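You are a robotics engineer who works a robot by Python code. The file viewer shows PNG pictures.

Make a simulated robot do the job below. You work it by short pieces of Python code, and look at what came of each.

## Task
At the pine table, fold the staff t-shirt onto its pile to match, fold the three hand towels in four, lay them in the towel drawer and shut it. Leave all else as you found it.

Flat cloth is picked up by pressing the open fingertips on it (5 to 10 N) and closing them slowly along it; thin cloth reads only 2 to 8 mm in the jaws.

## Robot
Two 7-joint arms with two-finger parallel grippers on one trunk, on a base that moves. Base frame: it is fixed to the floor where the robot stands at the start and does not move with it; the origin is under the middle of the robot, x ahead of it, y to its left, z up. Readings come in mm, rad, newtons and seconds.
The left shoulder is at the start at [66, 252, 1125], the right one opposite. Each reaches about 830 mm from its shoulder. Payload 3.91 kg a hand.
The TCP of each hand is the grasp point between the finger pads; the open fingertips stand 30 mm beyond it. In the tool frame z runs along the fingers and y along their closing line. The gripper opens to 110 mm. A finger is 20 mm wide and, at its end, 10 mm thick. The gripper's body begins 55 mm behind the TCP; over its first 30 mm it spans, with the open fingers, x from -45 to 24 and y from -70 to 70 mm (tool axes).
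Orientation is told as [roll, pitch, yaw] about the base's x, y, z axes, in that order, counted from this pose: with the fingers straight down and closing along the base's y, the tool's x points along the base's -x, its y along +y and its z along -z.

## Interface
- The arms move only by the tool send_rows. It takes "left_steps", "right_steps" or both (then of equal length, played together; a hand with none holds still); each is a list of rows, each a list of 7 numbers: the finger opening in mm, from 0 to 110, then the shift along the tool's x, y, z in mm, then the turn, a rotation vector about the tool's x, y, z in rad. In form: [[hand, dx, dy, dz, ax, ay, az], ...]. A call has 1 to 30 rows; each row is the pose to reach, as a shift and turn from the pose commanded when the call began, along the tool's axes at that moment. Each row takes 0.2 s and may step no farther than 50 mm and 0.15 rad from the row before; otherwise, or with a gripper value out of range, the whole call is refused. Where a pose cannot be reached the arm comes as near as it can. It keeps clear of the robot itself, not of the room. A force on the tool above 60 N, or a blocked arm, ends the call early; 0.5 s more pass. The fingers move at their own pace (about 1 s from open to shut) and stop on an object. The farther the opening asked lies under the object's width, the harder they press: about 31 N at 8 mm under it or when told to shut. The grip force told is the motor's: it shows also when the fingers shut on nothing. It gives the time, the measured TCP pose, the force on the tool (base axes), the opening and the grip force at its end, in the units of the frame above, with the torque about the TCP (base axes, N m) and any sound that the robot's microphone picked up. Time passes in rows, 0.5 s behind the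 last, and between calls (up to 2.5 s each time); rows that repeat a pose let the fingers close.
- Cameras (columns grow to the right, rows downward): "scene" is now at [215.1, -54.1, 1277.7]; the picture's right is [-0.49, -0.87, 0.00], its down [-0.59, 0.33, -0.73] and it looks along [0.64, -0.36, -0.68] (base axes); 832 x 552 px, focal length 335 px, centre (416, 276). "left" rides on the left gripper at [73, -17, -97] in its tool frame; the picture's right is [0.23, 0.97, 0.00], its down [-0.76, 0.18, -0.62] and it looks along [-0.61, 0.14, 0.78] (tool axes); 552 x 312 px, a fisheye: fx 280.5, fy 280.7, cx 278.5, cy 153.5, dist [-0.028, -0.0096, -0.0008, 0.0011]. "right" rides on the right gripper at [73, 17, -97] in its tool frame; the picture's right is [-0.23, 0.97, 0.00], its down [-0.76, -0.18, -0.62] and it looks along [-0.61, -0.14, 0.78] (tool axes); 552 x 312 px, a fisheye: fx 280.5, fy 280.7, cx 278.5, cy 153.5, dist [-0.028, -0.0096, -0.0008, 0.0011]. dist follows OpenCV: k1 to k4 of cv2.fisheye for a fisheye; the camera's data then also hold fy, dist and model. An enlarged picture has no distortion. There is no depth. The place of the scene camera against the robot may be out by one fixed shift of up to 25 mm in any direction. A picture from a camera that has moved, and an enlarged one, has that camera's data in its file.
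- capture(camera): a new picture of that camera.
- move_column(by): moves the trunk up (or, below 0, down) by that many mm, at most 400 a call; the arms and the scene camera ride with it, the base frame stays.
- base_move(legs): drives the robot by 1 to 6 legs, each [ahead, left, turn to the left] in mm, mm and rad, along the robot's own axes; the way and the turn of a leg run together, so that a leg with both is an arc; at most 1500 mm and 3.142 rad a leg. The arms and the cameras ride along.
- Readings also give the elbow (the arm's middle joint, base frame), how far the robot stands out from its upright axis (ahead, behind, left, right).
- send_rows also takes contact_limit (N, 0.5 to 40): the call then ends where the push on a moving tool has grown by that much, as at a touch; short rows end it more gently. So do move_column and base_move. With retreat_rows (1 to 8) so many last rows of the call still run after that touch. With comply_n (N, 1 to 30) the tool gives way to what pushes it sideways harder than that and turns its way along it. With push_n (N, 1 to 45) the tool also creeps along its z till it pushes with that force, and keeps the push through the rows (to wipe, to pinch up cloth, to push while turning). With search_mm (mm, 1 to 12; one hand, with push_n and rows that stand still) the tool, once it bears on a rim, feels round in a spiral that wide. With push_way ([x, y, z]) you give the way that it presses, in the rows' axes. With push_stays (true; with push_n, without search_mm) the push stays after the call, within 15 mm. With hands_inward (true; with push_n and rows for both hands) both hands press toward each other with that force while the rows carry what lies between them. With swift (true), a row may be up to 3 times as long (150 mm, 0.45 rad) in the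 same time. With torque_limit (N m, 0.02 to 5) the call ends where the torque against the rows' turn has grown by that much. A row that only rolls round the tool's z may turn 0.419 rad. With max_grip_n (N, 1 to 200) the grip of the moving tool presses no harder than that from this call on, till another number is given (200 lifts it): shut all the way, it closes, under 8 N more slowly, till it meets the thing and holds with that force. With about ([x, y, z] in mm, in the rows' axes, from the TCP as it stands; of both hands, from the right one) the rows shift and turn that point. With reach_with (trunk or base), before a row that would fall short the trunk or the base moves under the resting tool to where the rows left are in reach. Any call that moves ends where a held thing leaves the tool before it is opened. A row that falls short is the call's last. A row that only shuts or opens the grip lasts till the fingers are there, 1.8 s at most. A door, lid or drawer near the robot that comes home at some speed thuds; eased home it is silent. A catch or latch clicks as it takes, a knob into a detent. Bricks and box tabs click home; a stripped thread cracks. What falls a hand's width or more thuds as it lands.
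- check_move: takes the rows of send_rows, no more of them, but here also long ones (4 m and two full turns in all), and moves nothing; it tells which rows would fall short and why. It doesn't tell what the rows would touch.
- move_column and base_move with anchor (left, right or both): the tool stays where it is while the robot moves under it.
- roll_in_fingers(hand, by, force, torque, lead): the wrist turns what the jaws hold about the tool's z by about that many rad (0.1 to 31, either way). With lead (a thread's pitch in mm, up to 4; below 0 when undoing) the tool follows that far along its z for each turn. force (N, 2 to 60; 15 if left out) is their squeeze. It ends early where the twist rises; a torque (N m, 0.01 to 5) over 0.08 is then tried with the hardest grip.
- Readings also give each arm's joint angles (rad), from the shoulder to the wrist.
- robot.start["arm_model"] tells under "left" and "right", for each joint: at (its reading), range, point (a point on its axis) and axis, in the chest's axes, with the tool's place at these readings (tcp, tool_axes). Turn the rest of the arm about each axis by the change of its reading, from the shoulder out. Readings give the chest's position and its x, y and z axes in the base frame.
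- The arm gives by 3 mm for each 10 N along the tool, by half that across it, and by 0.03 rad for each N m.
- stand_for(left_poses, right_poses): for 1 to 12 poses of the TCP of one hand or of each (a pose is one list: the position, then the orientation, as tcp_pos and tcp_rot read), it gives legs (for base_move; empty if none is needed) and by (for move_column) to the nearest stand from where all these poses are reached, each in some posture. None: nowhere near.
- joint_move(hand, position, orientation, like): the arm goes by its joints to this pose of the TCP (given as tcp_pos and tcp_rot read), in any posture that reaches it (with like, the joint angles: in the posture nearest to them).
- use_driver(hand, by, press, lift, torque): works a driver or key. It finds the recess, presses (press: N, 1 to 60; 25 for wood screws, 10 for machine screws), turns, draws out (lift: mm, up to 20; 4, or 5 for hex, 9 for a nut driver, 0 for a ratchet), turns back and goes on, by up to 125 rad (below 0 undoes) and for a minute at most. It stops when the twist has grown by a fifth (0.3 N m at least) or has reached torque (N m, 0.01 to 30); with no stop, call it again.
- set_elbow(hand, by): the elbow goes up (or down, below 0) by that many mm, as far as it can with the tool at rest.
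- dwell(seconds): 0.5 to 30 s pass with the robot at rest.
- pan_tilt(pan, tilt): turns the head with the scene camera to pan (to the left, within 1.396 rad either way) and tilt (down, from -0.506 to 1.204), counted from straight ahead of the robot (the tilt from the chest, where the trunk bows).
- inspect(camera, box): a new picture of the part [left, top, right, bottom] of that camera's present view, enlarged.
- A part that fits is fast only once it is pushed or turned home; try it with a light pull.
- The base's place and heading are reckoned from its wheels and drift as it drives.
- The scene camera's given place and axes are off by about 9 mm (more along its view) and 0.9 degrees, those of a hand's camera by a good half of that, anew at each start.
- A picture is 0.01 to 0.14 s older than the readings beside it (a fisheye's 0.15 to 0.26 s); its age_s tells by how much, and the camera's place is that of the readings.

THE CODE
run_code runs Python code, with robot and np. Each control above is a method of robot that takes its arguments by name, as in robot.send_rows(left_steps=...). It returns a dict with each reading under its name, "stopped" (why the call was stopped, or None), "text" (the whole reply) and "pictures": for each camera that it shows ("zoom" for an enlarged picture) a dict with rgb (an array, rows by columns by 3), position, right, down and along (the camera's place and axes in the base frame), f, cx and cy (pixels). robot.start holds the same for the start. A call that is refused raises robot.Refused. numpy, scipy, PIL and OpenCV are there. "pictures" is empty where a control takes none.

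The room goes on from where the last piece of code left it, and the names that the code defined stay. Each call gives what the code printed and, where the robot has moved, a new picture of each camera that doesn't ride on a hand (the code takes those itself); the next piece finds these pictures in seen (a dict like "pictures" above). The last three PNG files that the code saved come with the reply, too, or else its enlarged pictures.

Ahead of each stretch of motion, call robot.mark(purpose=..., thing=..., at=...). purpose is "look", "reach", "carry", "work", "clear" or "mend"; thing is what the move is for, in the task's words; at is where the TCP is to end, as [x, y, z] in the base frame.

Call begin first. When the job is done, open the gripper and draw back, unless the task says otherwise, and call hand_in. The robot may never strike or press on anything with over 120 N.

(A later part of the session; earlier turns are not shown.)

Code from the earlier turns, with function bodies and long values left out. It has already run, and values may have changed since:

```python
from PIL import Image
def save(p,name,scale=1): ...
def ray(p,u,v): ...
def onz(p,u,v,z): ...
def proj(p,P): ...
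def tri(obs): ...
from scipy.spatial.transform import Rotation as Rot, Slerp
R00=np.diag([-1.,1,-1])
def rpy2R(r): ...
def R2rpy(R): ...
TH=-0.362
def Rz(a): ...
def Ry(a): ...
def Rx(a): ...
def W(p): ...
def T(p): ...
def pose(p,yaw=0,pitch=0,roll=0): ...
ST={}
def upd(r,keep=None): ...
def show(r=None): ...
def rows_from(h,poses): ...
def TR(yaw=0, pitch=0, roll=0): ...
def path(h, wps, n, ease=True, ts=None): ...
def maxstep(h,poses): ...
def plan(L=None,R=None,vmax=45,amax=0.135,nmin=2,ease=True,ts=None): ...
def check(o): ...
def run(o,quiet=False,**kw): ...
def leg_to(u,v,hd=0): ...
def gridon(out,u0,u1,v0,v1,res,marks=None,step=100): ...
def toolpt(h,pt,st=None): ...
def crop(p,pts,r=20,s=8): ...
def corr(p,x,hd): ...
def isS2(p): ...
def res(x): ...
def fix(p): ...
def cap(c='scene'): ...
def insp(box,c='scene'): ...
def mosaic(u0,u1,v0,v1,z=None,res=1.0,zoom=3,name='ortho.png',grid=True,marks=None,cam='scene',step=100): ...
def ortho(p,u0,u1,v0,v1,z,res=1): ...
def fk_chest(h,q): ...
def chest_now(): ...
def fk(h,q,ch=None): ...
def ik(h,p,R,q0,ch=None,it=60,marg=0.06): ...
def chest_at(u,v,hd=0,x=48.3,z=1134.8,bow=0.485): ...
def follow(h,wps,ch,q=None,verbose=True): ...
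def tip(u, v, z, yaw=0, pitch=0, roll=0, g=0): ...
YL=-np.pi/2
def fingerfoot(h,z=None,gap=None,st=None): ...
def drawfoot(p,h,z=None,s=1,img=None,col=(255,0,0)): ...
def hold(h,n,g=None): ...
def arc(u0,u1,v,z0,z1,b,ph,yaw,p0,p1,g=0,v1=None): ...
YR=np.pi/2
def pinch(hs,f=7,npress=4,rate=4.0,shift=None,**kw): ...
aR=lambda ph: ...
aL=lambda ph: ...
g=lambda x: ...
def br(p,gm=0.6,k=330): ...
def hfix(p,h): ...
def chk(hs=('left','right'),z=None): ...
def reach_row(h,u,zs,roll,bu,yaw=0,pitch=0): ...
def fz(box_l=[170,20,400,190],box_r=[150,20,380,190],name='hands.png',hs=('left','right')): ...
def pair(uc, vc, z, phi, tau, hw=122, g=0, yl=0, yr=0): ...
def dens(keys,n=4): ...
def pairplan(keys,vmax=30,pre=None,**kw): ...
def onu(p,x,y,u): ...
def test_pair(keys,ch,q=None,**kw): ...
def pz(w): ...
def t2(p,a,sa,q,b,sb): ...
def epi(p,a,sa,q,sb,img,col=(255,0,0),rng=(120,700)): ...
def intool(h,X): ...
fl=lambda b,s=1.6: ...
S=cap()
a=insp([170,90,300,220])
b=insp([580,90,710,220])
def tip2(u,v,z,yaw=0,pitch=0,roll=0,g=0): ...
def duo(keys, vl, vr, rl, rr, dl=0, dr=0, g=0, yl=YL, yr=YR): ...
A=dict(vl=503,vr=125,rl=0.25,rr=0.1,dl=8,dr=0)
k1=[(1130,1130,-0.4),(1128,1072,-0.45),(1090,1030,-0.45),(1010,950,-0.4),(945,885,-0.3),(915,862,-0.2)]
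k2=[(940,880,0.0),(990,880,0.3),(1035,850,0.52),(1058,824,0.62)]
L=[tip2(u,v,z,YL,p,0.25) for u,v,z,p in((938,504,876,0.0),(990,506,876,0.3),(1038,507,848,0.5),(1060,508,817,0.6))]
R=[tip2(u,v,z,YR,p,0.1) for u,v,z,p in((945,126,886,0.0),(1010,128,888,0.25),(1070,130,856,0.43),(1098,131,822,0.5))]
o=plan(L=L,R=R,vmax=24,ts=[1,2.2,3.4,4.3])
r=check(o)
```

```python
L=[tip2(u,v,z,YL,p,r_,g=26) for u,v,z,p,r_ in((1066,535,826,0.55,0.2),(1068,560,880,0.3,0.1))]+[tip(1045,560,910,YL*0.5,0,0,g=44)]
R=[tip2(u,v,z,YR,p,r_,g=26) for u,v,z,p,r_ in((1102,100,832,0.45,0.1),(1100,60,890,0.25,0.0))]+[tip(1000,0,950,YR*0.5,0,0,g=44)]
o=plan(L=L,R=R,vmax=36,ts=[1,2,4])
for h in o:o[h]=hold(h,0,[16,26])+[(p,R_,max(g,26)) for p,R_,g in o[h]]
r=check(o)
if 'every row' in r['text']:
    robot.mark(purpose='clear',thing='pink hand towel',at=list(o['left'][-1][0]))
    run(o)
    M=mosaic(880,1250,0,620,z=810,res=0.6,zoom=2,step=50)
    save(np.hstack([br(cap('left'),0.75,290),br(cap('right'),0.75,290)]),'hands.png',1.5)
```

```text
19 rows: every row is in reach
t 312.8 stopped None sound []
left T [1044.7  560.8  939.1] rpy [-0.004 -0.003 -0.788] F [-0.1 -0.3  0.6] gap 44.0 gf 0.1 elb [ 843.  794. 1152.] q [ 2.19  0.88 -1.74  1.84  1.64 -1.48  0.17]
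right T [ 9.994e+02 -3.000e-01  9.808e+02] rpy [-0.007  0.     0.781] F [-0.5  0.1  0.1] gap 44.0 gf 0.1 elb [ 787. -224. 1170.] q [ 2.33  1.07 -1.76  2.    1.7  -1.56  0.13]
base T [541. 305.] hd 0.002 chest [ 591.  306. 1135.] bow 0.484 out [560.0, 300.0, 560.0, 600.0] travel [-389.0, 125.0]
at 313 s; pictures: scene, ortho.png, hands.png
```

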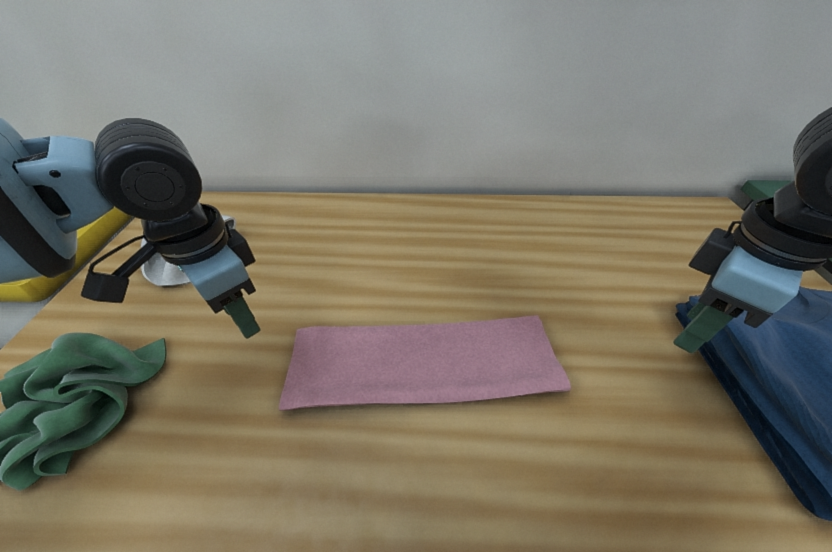

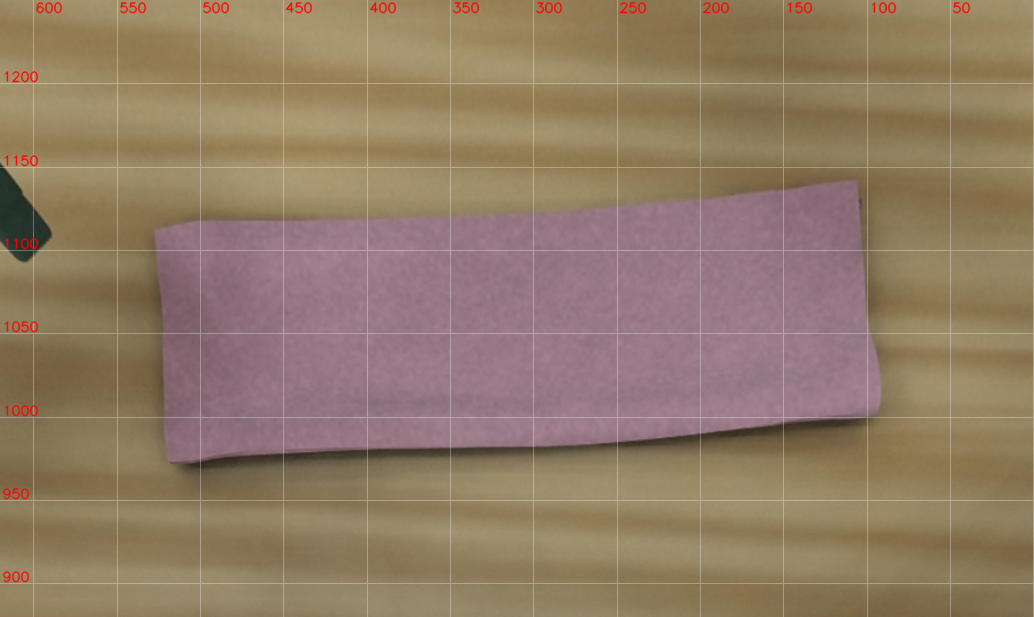

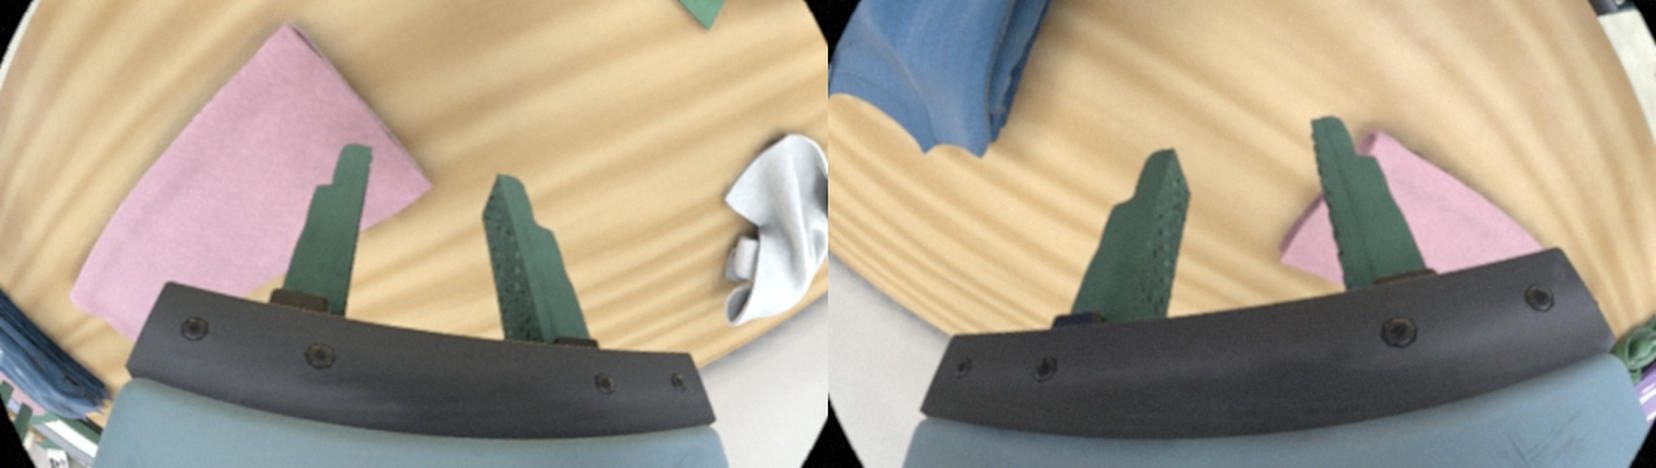

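```python
robot.mark(purpose='reach',thing='pink hand towel',at=list(W([1042,508,850])))
r=upd(robot.base_move(legs=[leg_to(560,165)]));show(r)
o=plan(L=[tip(1048,490,870,-0.15,0,-0.1,g=46),tip(1042,508,826,0.03,0,-0.15,g=46)],vmax=36)
r=check(o)
if 'every row' in r['text'] and not ST['stopped']:
    run(o);chk(('left',),z=808)
    M=mosaic(880,1250,0,620,z=810,res=0.6,zoom=2,step=50)
```

```text
t 314.8 stopped None sound []
left T [1063.9  418.2  939.3] rpy [-0.004 -0.004 -0.792] F [ 0.  -0.1  0.1] gap 44.0 gf 0.0 elb [ 864.  652. 1152.] q [ 2.19  0.88 -1.74  1.84  1.64 -1.48  0.17]
right T [1016.9 -142.3  981. ] rpy [-0.007  0.002  0.781] F [-0.3  0.2  0.1] gap 44.0 gf 0.0 elb [ 805. -367. 1170.] q [ 2.33  1.07 -1.76  2.    1.7  -1.56  0.13]
base T [565. 166.] hd -0.009 chest [ 610.  165. 1135.] bow 0.484 out [560.0, 300.0, 560.0, 600.0] travel [-390.0, 124.0]
8 rows: every row is in reach
t 316.9 stopped None sound []
left T [1041.8  511.9  855.2] rpy [-0.154  0.009  0.034] F [0.  0.  0.9] gap 47.2 gf 0.0 elb [ 792.  706. 1115.] q [ 2.02  1.15 -1.78  1.82  1.62 -1.25  0.69]
right T [1016.9 -143.6  980.8] rpy [-0.007  0.002  0.779] F [-0.6  0.1  0.2] gap 44.0 gf 0.0 elb [ 805. -367. 1170.] q [ 2.33  1.07 -1.76  2.    1.7  -1.56  0.13]
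base T [565. 166.] hd -0.009 chest [ 610.  164. 1135.] bow 0.484 out [530.0, 300.0, 610.0, 600.0] travel [-390.0, 124.0]
at 317 s; pictures: scene, chk.png, ortho.png
```

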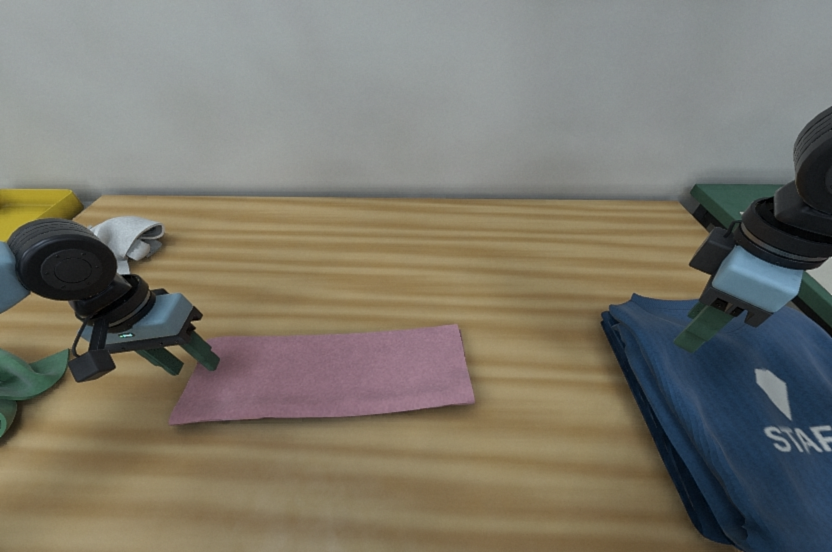

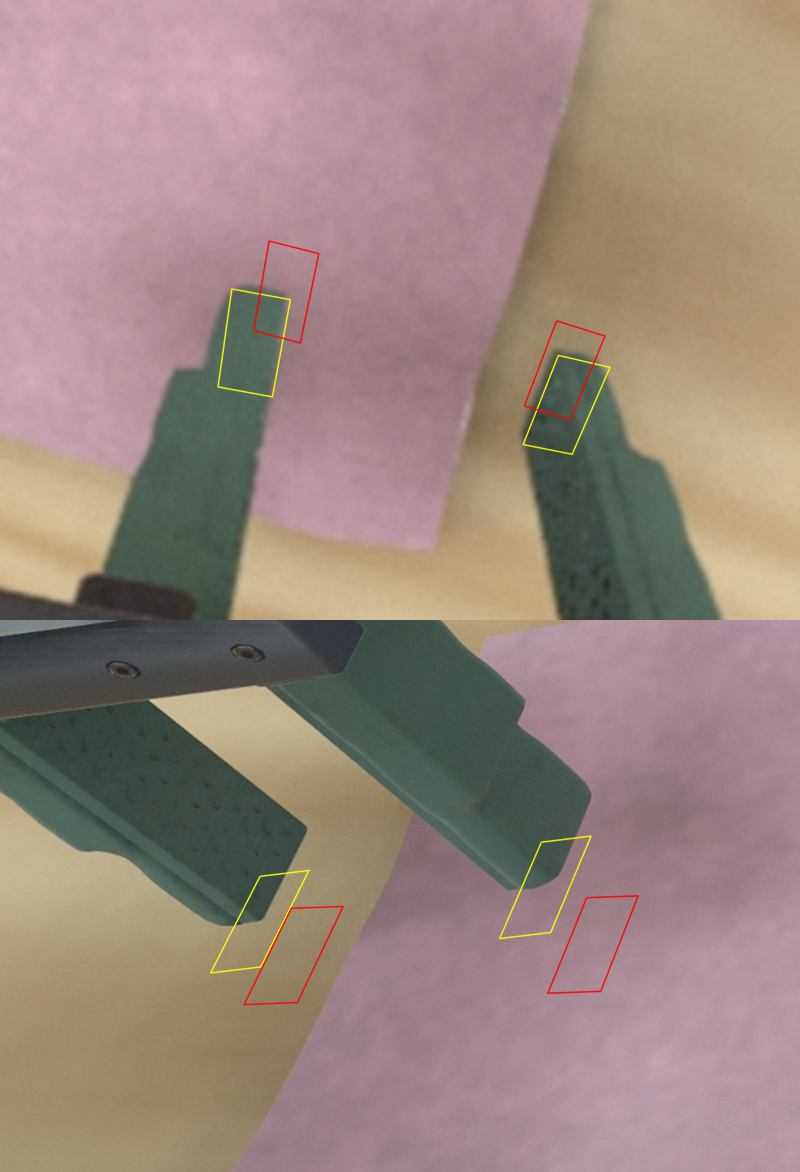

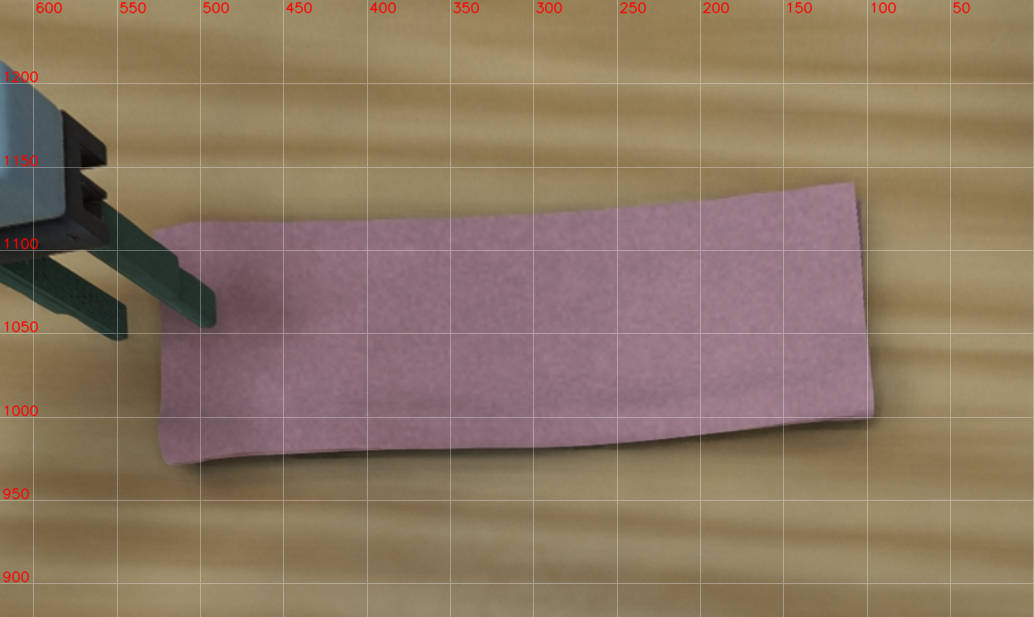

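```python
o=plan(L=[tip(1038,504,812,0.03,0,-0.15,g=46),tip(1038,504,805,0.03,0,-0.15,g=46)],vmax=9)
run(o,contact_limit=6,quiet=True)
r=pinch(['left'],f=6,npress=3,shift={'left':[0,-16,0]},max_grip_n=30)
a=br(insp([150,10,420,200],'left'),0.8,290);b=br(insp([130,320,260,430]),0.7,300)
save(np.hstack([a,b]),'a.png')
```

```text
t 321.3 stopped None sound []
left T [1038.5  491.3  832.3] rpy [-0.152  0.005  0.027] F [0.9 1.9 6.4] gap 8.8 gf 18.0 elb [ 803.  700. 1105.] q [ 1.97  1.11 -1.78  1.84  1.57 -1.2   0.74]
right T [1016.7 -143.5  980.7] rpy [-0.007  0.002  0.779] F [-0.5  0.1  0.3] gap 44.0 gf 0.1 elb [ 805. -367. 1170.] q [ 2.33  1.07 -1.76  2.    1.7  -1.56  0.13]
base T [565. 166.] hd -0.009 chest [ 609.  164. 1135.] bow 0.484 out [530.0, 300.0, 610.0, 600.0] travel [-390.0, 124.0]
at 321 s; pictures: scene, a.png
```

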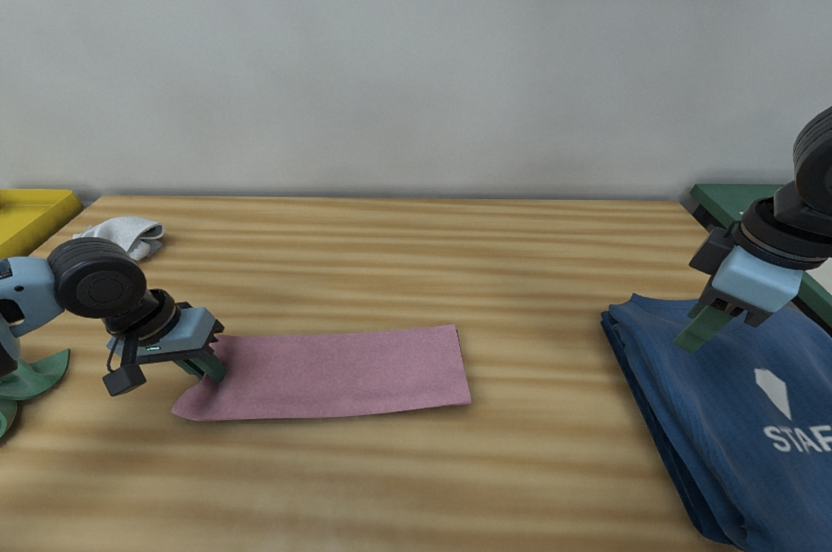

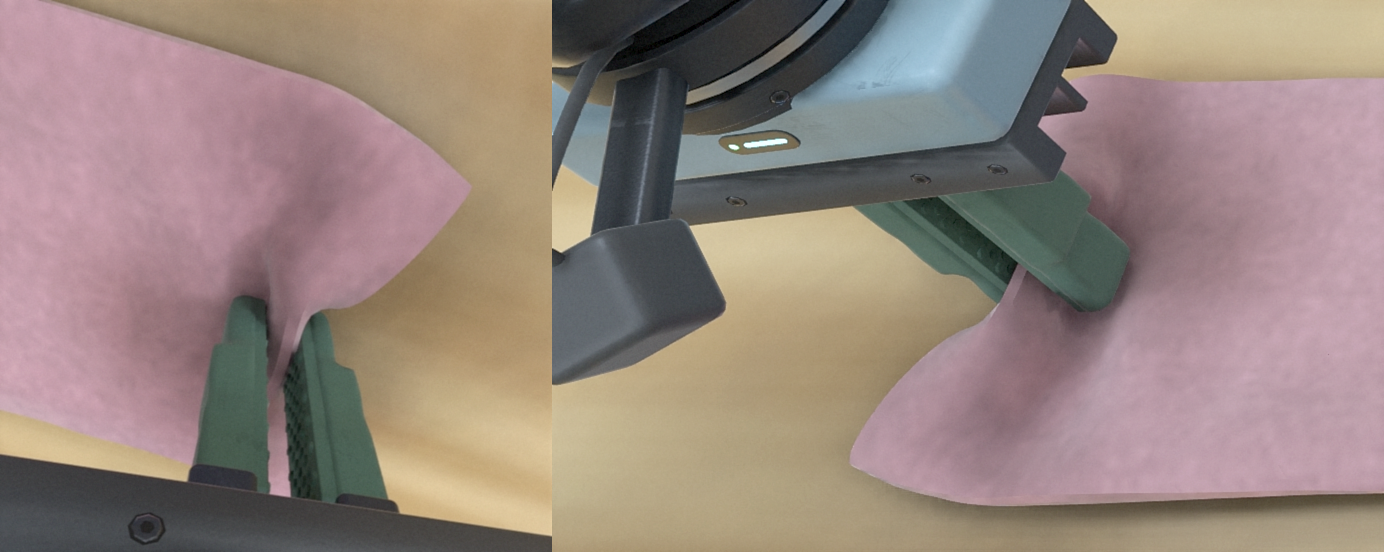

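```python
def arcv(u0,u1,v0,v1,z0,z1,b,yaw0,yaw1,r0,r1,ph=(.1,.22,.36,.5,.64,.78,.9,1),g=0):
    out=[]
    for f in ph:
        a=np.pi*f;s=(1-np.cos(a))/2
        out.append(tip(u0+(u1-u0)*s,v0+(v1-v0)*s,z0+(z1-z0)*s+b*np.sin(a)**1.3,yaw0+(yaw1-yaw0)*f,0,r0+(r1-r0)*f,g=g))
    return out
o=plan(L=arcv(1038,1061,487,146,803,826,135,0.03,0.04,-0.15,0.55),vmax=30)
r=check(o)
if 'every row' in r['text']:
    robot.mark(purpose='work',thing='pink hand towel',at=list(o['left'][-1][0]))
    run(o)
    M=mosaic(900,1250,0,420,z=815,res=0.5,zoom=2,step=50)
    save(br(insp([120,0,440,215],'left'),0.8,290),'a.png',1.3)
```

```text
22 rows: every row is in reach
t 326.1 stopped None sound []
left T [1061.9  129.7  847.5] rpy [ 0.555 -0.018  0.041] F [-0.5  0.   0.2] gap 8.0 gf 14.7 elb [ 940.  297. 1101.] q [ 2.01 -0.27 -1.94  0.98  1.56 -1.78  1.3 ]
right T [1017.  -143.7  980.5] rpy [-0.007  0.002  0.779] F [-0.3 -0.2  0.4] gap 44.0 gf 0.0 elb [ 805. -367. 1170.] q [ 2.33  1.07 -1.76  2.    1.7  -1.56  0.13]
base T [565. 166.] hd -0.009 chest [ 610.  163. 1136.] bow 0.483 out [550.0, 290.0, 320.0, 600.0] travel [-390.0, 124.0]
at 326 s; pictures: scene, ortho.png, a.png
```

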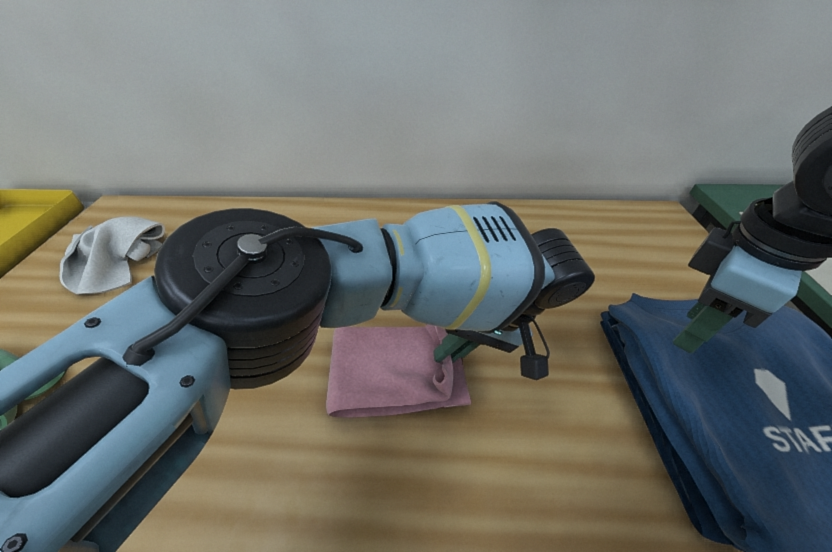

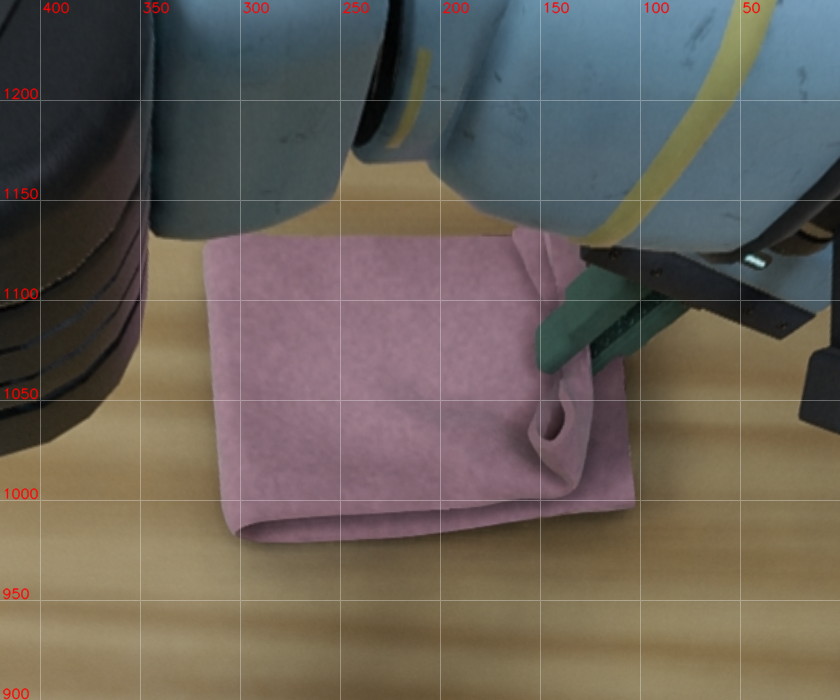

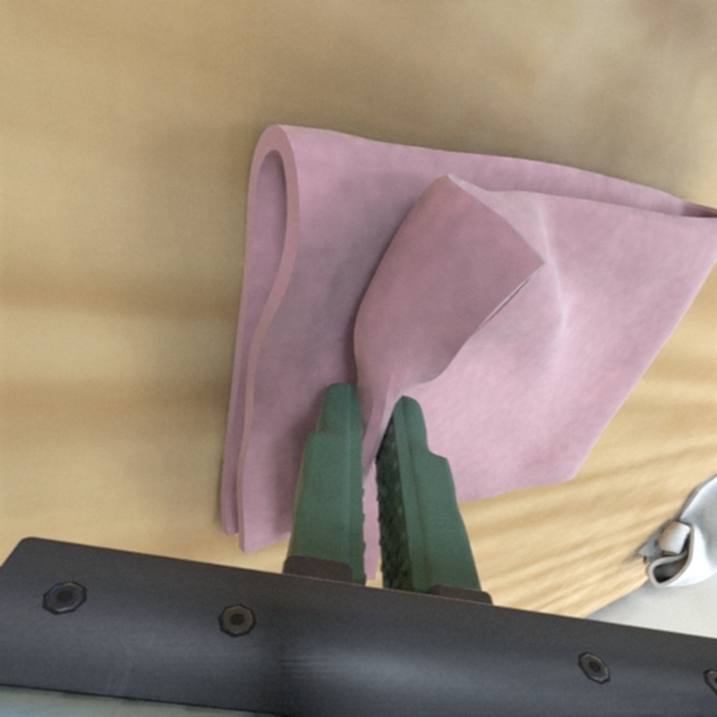

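```python
o=plan(L=[tip(1058,142,826,0.04,0,0.74,g=0)],vmax=12,amax=0.1)
w=o['left'][-1];o['left']+=[(w[0],w[1],g) for g in(16,24)]
r=check(o)
if 'every row' in r['text']:
    run(o,quiet=True)
    robot.mark(purpose='clear',thing='pink hand towel',at=list(W([1050,400,980])))
    o=plan(L=[tip(1058,122,846,0.04,0,0.68,g=24),tip(1058,130,900,0.04,0,0.45,g=30),tip(1040,420,970,0.0,0,0,g=50)],vmax=42,ts=[1,2.2,7])
    r=check(o)
    if 'every row' in r['text']: run(o)
    M=mosaic(900,1250,0,420,z=815,res=0.5,zoom=2,step=50)
```

```text
4 rows: left hand would fall short: row 1, 2, 3, 4 (row 1: the arm would meet the robot's body; short by 4.0 mm and 0.087 rad; no clear posture reaches the last pose from here; it does with the base 0.0 mm ahead and -100.0 to the left; it does with the tool turned by [-0.244, 0.087, 0.0] rad about the base axes; with reach_with the robot looks for a place from which the rows are in reach)
at 326 s; pictures: scene
```

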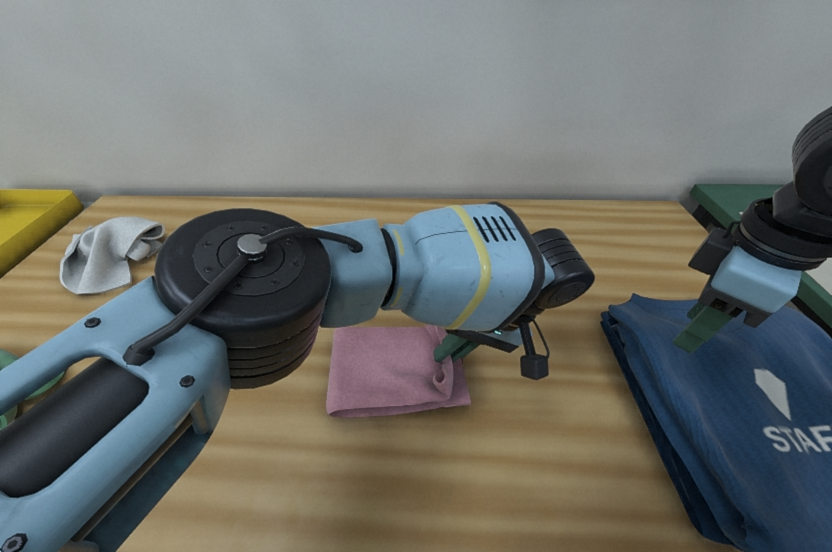

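```python
o=plan(L=[tip(1060,128,832,0.04,0,0.45,g=26),tip(1060,112,852,0.04,0,0.3,g=26),tip(1058,150,915,0.04,0,0.2,g=34),tip(1040,420,970,0.0,0,0,g=50)],vmax=42,ts=[1.2,2.2,3.5,8])
o['left']=hold('left',0,[17,26])+[(p,R,max(g,26)) for p,R,g in o['left']]
r=check(o)
if 'every row' in r['text']:
    robot.mark(purpose='clear',thing='pink hand towel',at=list(W([1040,420,1000])))
    run(o)
    M=mosaic(900,1250,0,420,z=815,res=0.5,zoom=2,step=50)
```

```text
17 rows: every row is in reach
t 330.4 stopped None sound []
left T [1040.3  420.6  999.9] rpy [ 0.    -0.004 -0.005] F [-0.4  0.1  0.4] gap 50.4 gf 0.0 elb [ 850.  663. 1164.] q [ 2.23  0.93 -1.6   1.92  1.71 -1.64  1.  ]
right T [1017.1 -143.8  980.5] rpy [-0.007  0.002  0.779] F [-0.3 -0.   0.3] gap 44.0 gf 0.0 elb [ 805. -367. 1170.] q [ 2.33  1.07 -1.76  2.    1.7  -1.56  0.13]
base T [565. 166.] hd -0.009 chest [ 610.  164. 1135.] bow 0.485 out [530.0, 300.0, 570.0, 600.0] travel [-390.0, 124.0]
at 330 s; pictures: scene, ortho.png
```

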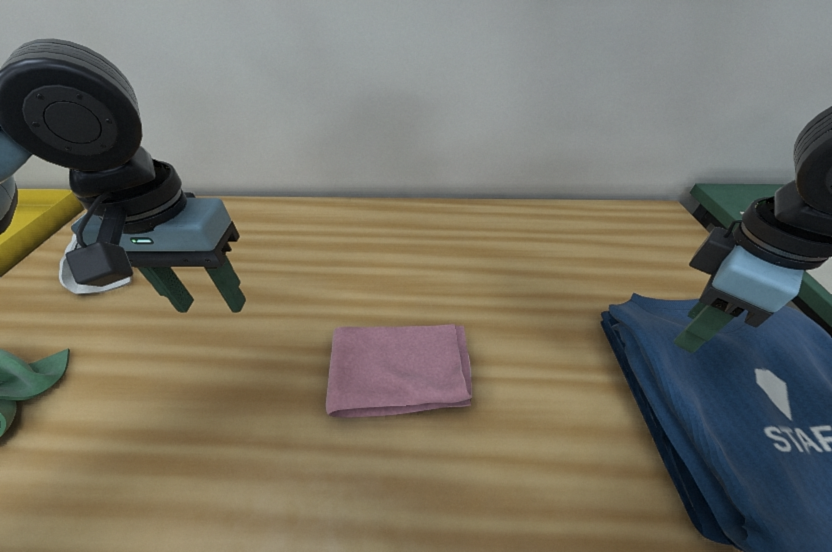

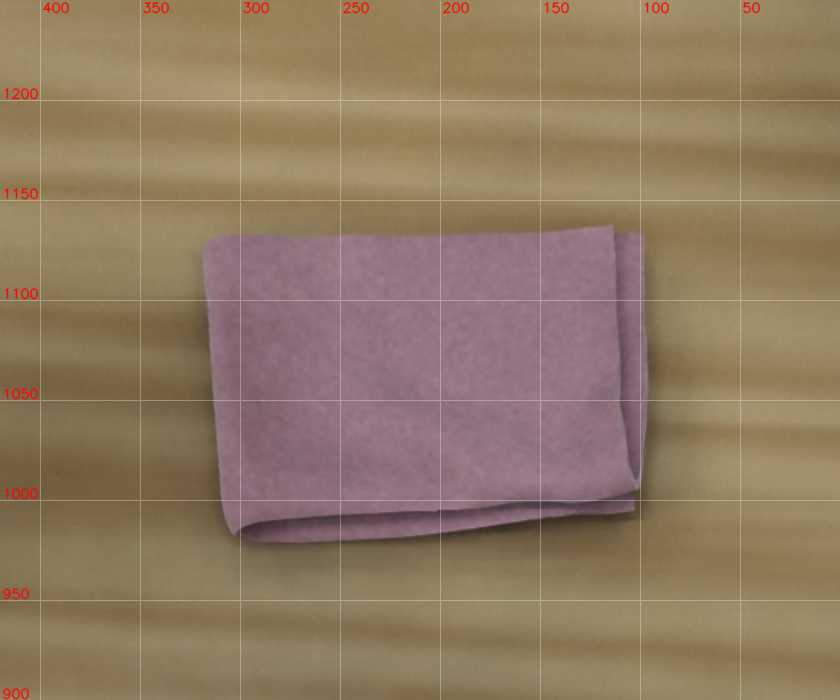

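```python
G0=cap()
robot.mark(purpose='reach',thing='green hand towel',at=list(W([1060,760,900])))
r=upd(robot.base_move(legs=[leg_to(540,690)]));show(r)
```

```text
t 335.6 stopped None sound []
left T [1013.   949.7 1000.2] rpy [ 0.002 -0.003  0.001] F [-0.2 -0.2  0.4] gap 50.4 gf 0.1 elb [ 821. 1191. 1164.] q [ 2.24  0.93 -1.6   1.92  1.71 -1.64  1.  ]
right T [992.8 385.4 980.5] rpy [-0.007  0.     0.786] F [-0.6 -0.2  0.1] gap 44.0 gf 0.1 elb [ 781.  161. 1170.] q [ 2.33  1.07 -1.76  2.    1.7  -1.56  0.13]
base T [534. 689.] hd -0.001 chest [ 584.  690. 1135.] bow 0.485 out [530.0, 300.0, 570.0, 600.0] travel [-389.0, 125.0]
at 336 s; pictures: scene
```

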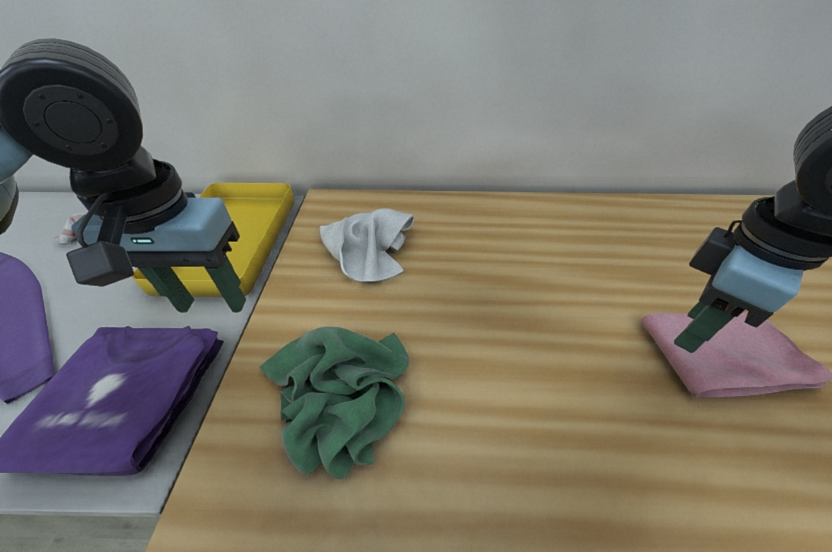

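```python
G1=insp([240,315,440,490]);save(br(G1,0.7,300),'a.png',1.7)
W1=insp([305,195,435,290]);save(br(W1,1.1,270),'b.png',1.5)
save(np.array(Image.open('pics/008_zoom.png').convert('RGB'))[120:330,150:520],'c.png',3.5)
```

```text
at 336 s; pictures: a.png, b.png, c.png
```

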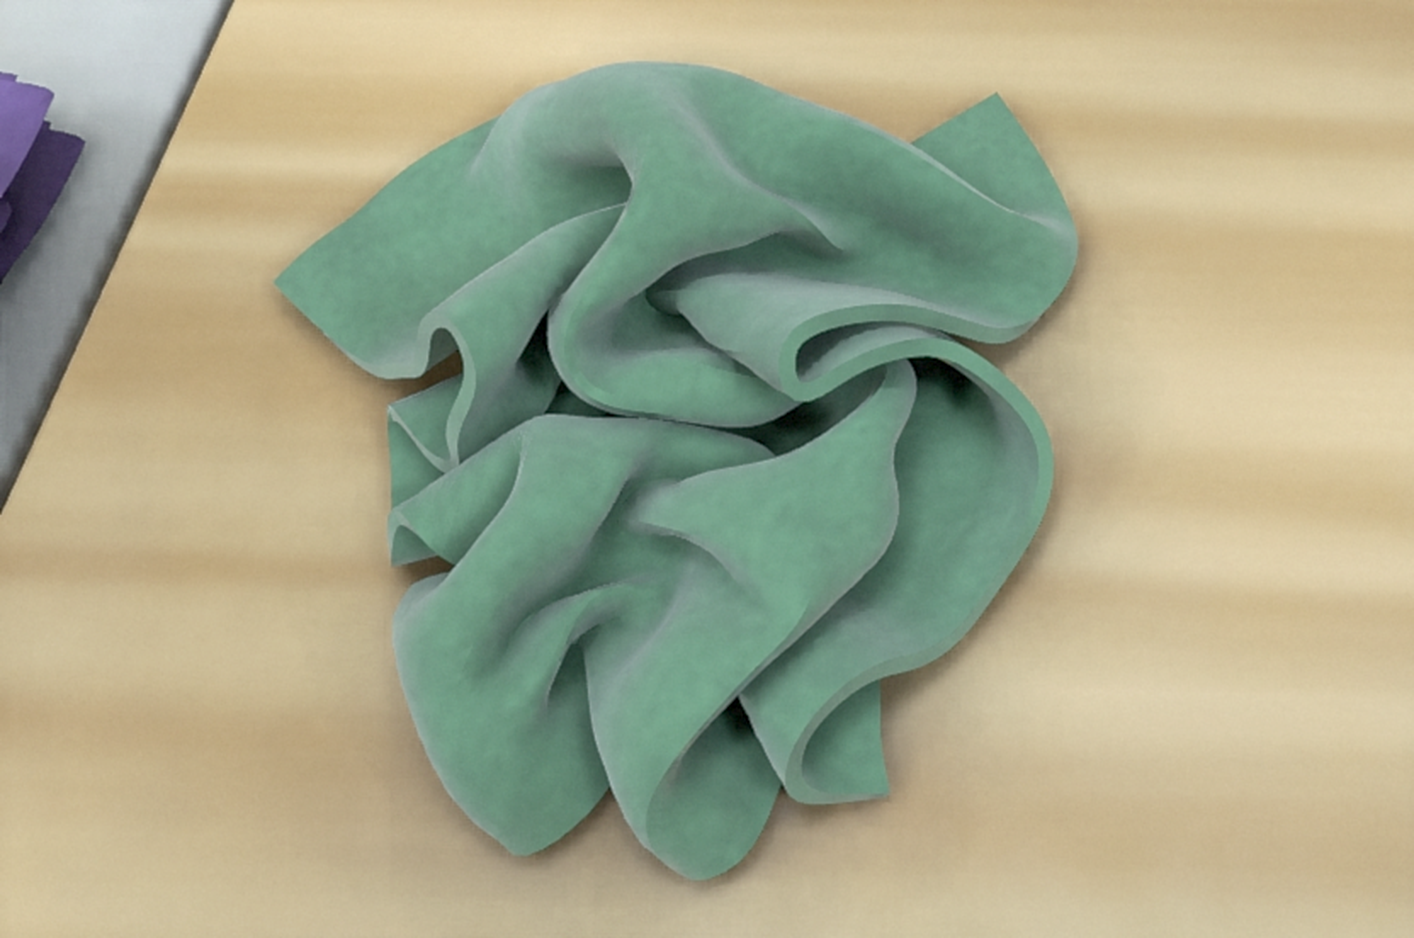

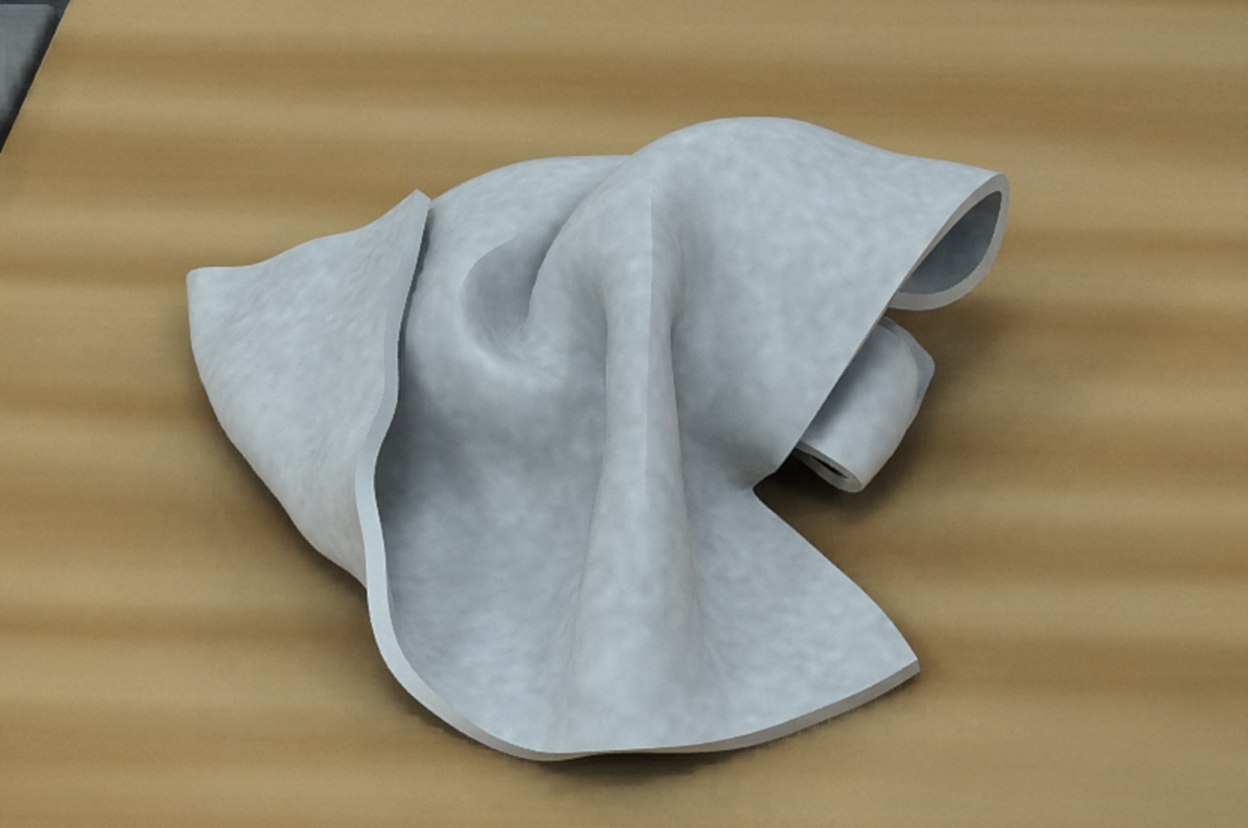

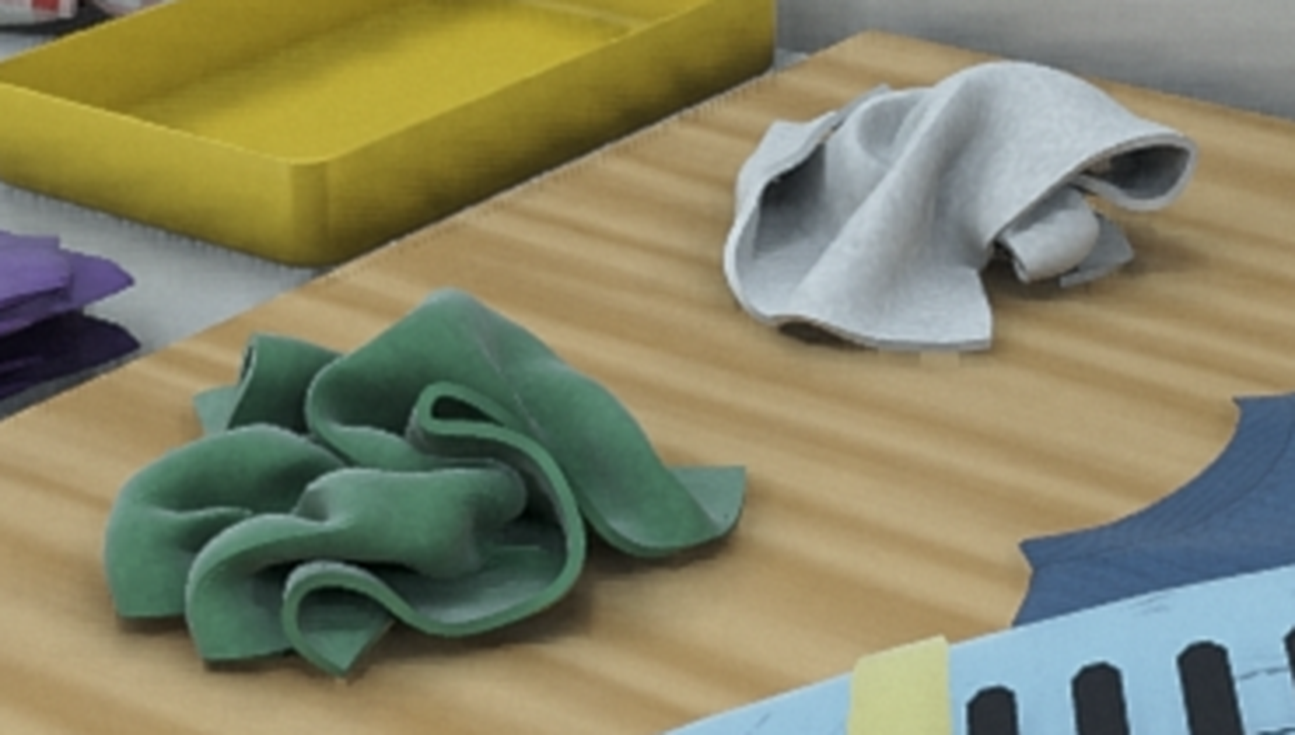

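```python
for n,pt in dict(Ga=(275,283),Ga1=(380,190),Ga2=(375,372),Gb=(997,94),Gb1=(915,143),Gb2=(1070,225),Gc=(888,795)).items():
    print(n,T(onz(G1,pt[0]/1.7,pt[1]/1.7,808)).round())
M=mosaic(820,1200,680,1060,z=808,res=0.45,zoom=2.5,step=50)
Lc=hfix(cap('left'),'left');save(br(Lc,0.8,290),'b.png',2)
```

```text
Ga [1033.  955.  808.]
Ga1 [1064.  933.  808.]
Ga2 [1005.  918.  808.]
Gb [1099.  747.  808.]
Gb1 [1081.  772.  808.]
Gb2 [1052.  723.  808.]
Gc [897. 765. 808.]
at 336 s; pictures: ortho.png, b.png
```

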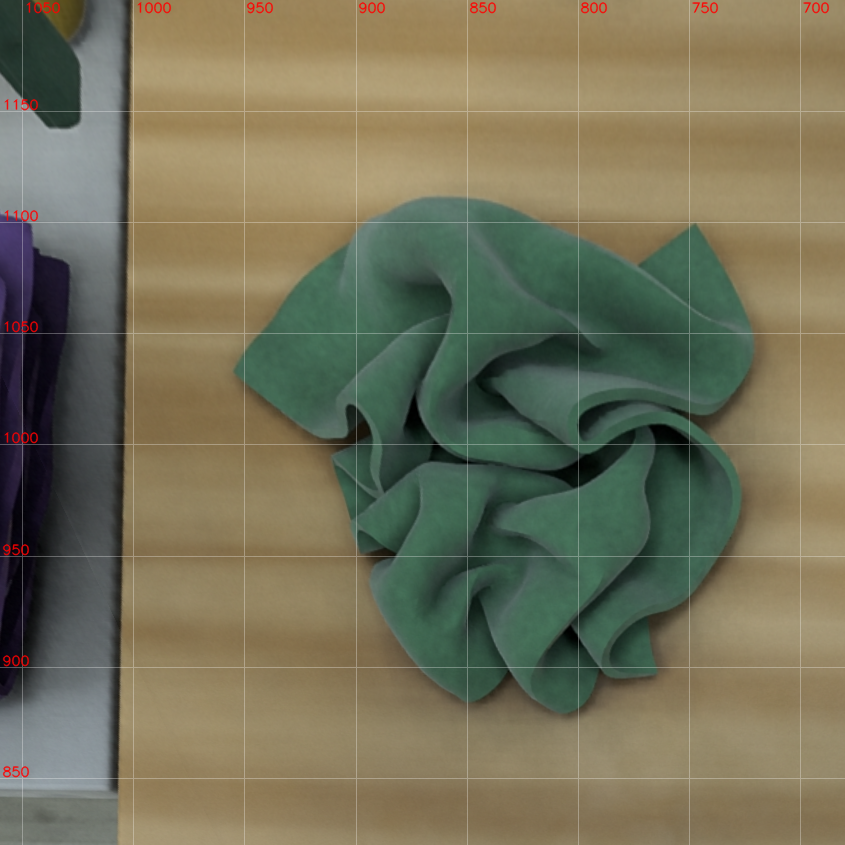

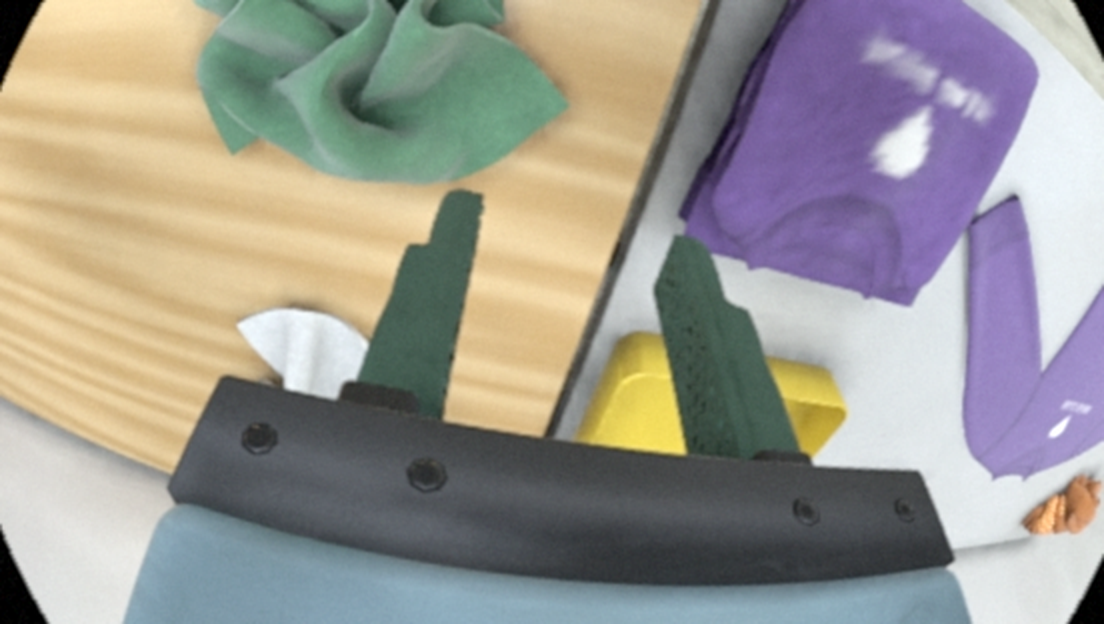

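```python
def scoop(u,v,z,yaw,out,tilt,g):
    # out: horizontal direction from the inner to the outer finger; the outer one stands lower
    d=np.array([out[0],out[1],0.]);d/=np.linalg.norm(d)
    R=Rz(TH)@Rot.from_rotvec(np.cross([0,0,1],d)*tilt).as_matrix()@Rz(yaw)@R00
    return (W([u,v,z])-R[:,2]*30,R,g)
sL=lambda z,u=1031,v=940:scoop(u,v,z,0.16,(-0.16,0.99),0.09,44)
sR=lambda z,u=1079,v=753:scoop(u,v,z,1.33,(0.97,-0.235),0.09,40)
o=plan(L=[sL(900,1027,943),sL(828)],R=[tip(1060,640,925,1.1,g=40),sR(875,1082,745),sR(830)],vmax=42)
r=check(o)
if 'every row' in r['text']:
    run(o);chk(z=805)
```

```text
14 rows: every row is in reach
t 338.8 stopped None sound []
left T [1030.7  943.   857.9] rpy [-0.092 -0.003  0.158] F [0.2 0.1 0.6] gap 44.8 gf 0.2 elb [ 826. 1189. 1102.] q [ 1.97  0.91 -1.7   1.85  1.51 -1.32  1.1 ]
right T [1081.7  753.5  860. ] rpy [0.087 0.004 1.327] F [-0.3 -0.   0.2] gap 40.8 gf 0.2 elb [ 930.  497. 1101.] q [ 2.   -0.08 -1.74  1.    1.7  -1.42 -0.26]
base T [534. 690.] hd -0.001 chest [ 584.  691. 1135.] bow 0.485 out [610.0, 300.0, 570.0, 310.0] travel [-389.0, 125.0]
at 339 s; pictures: scene, chk.png
```

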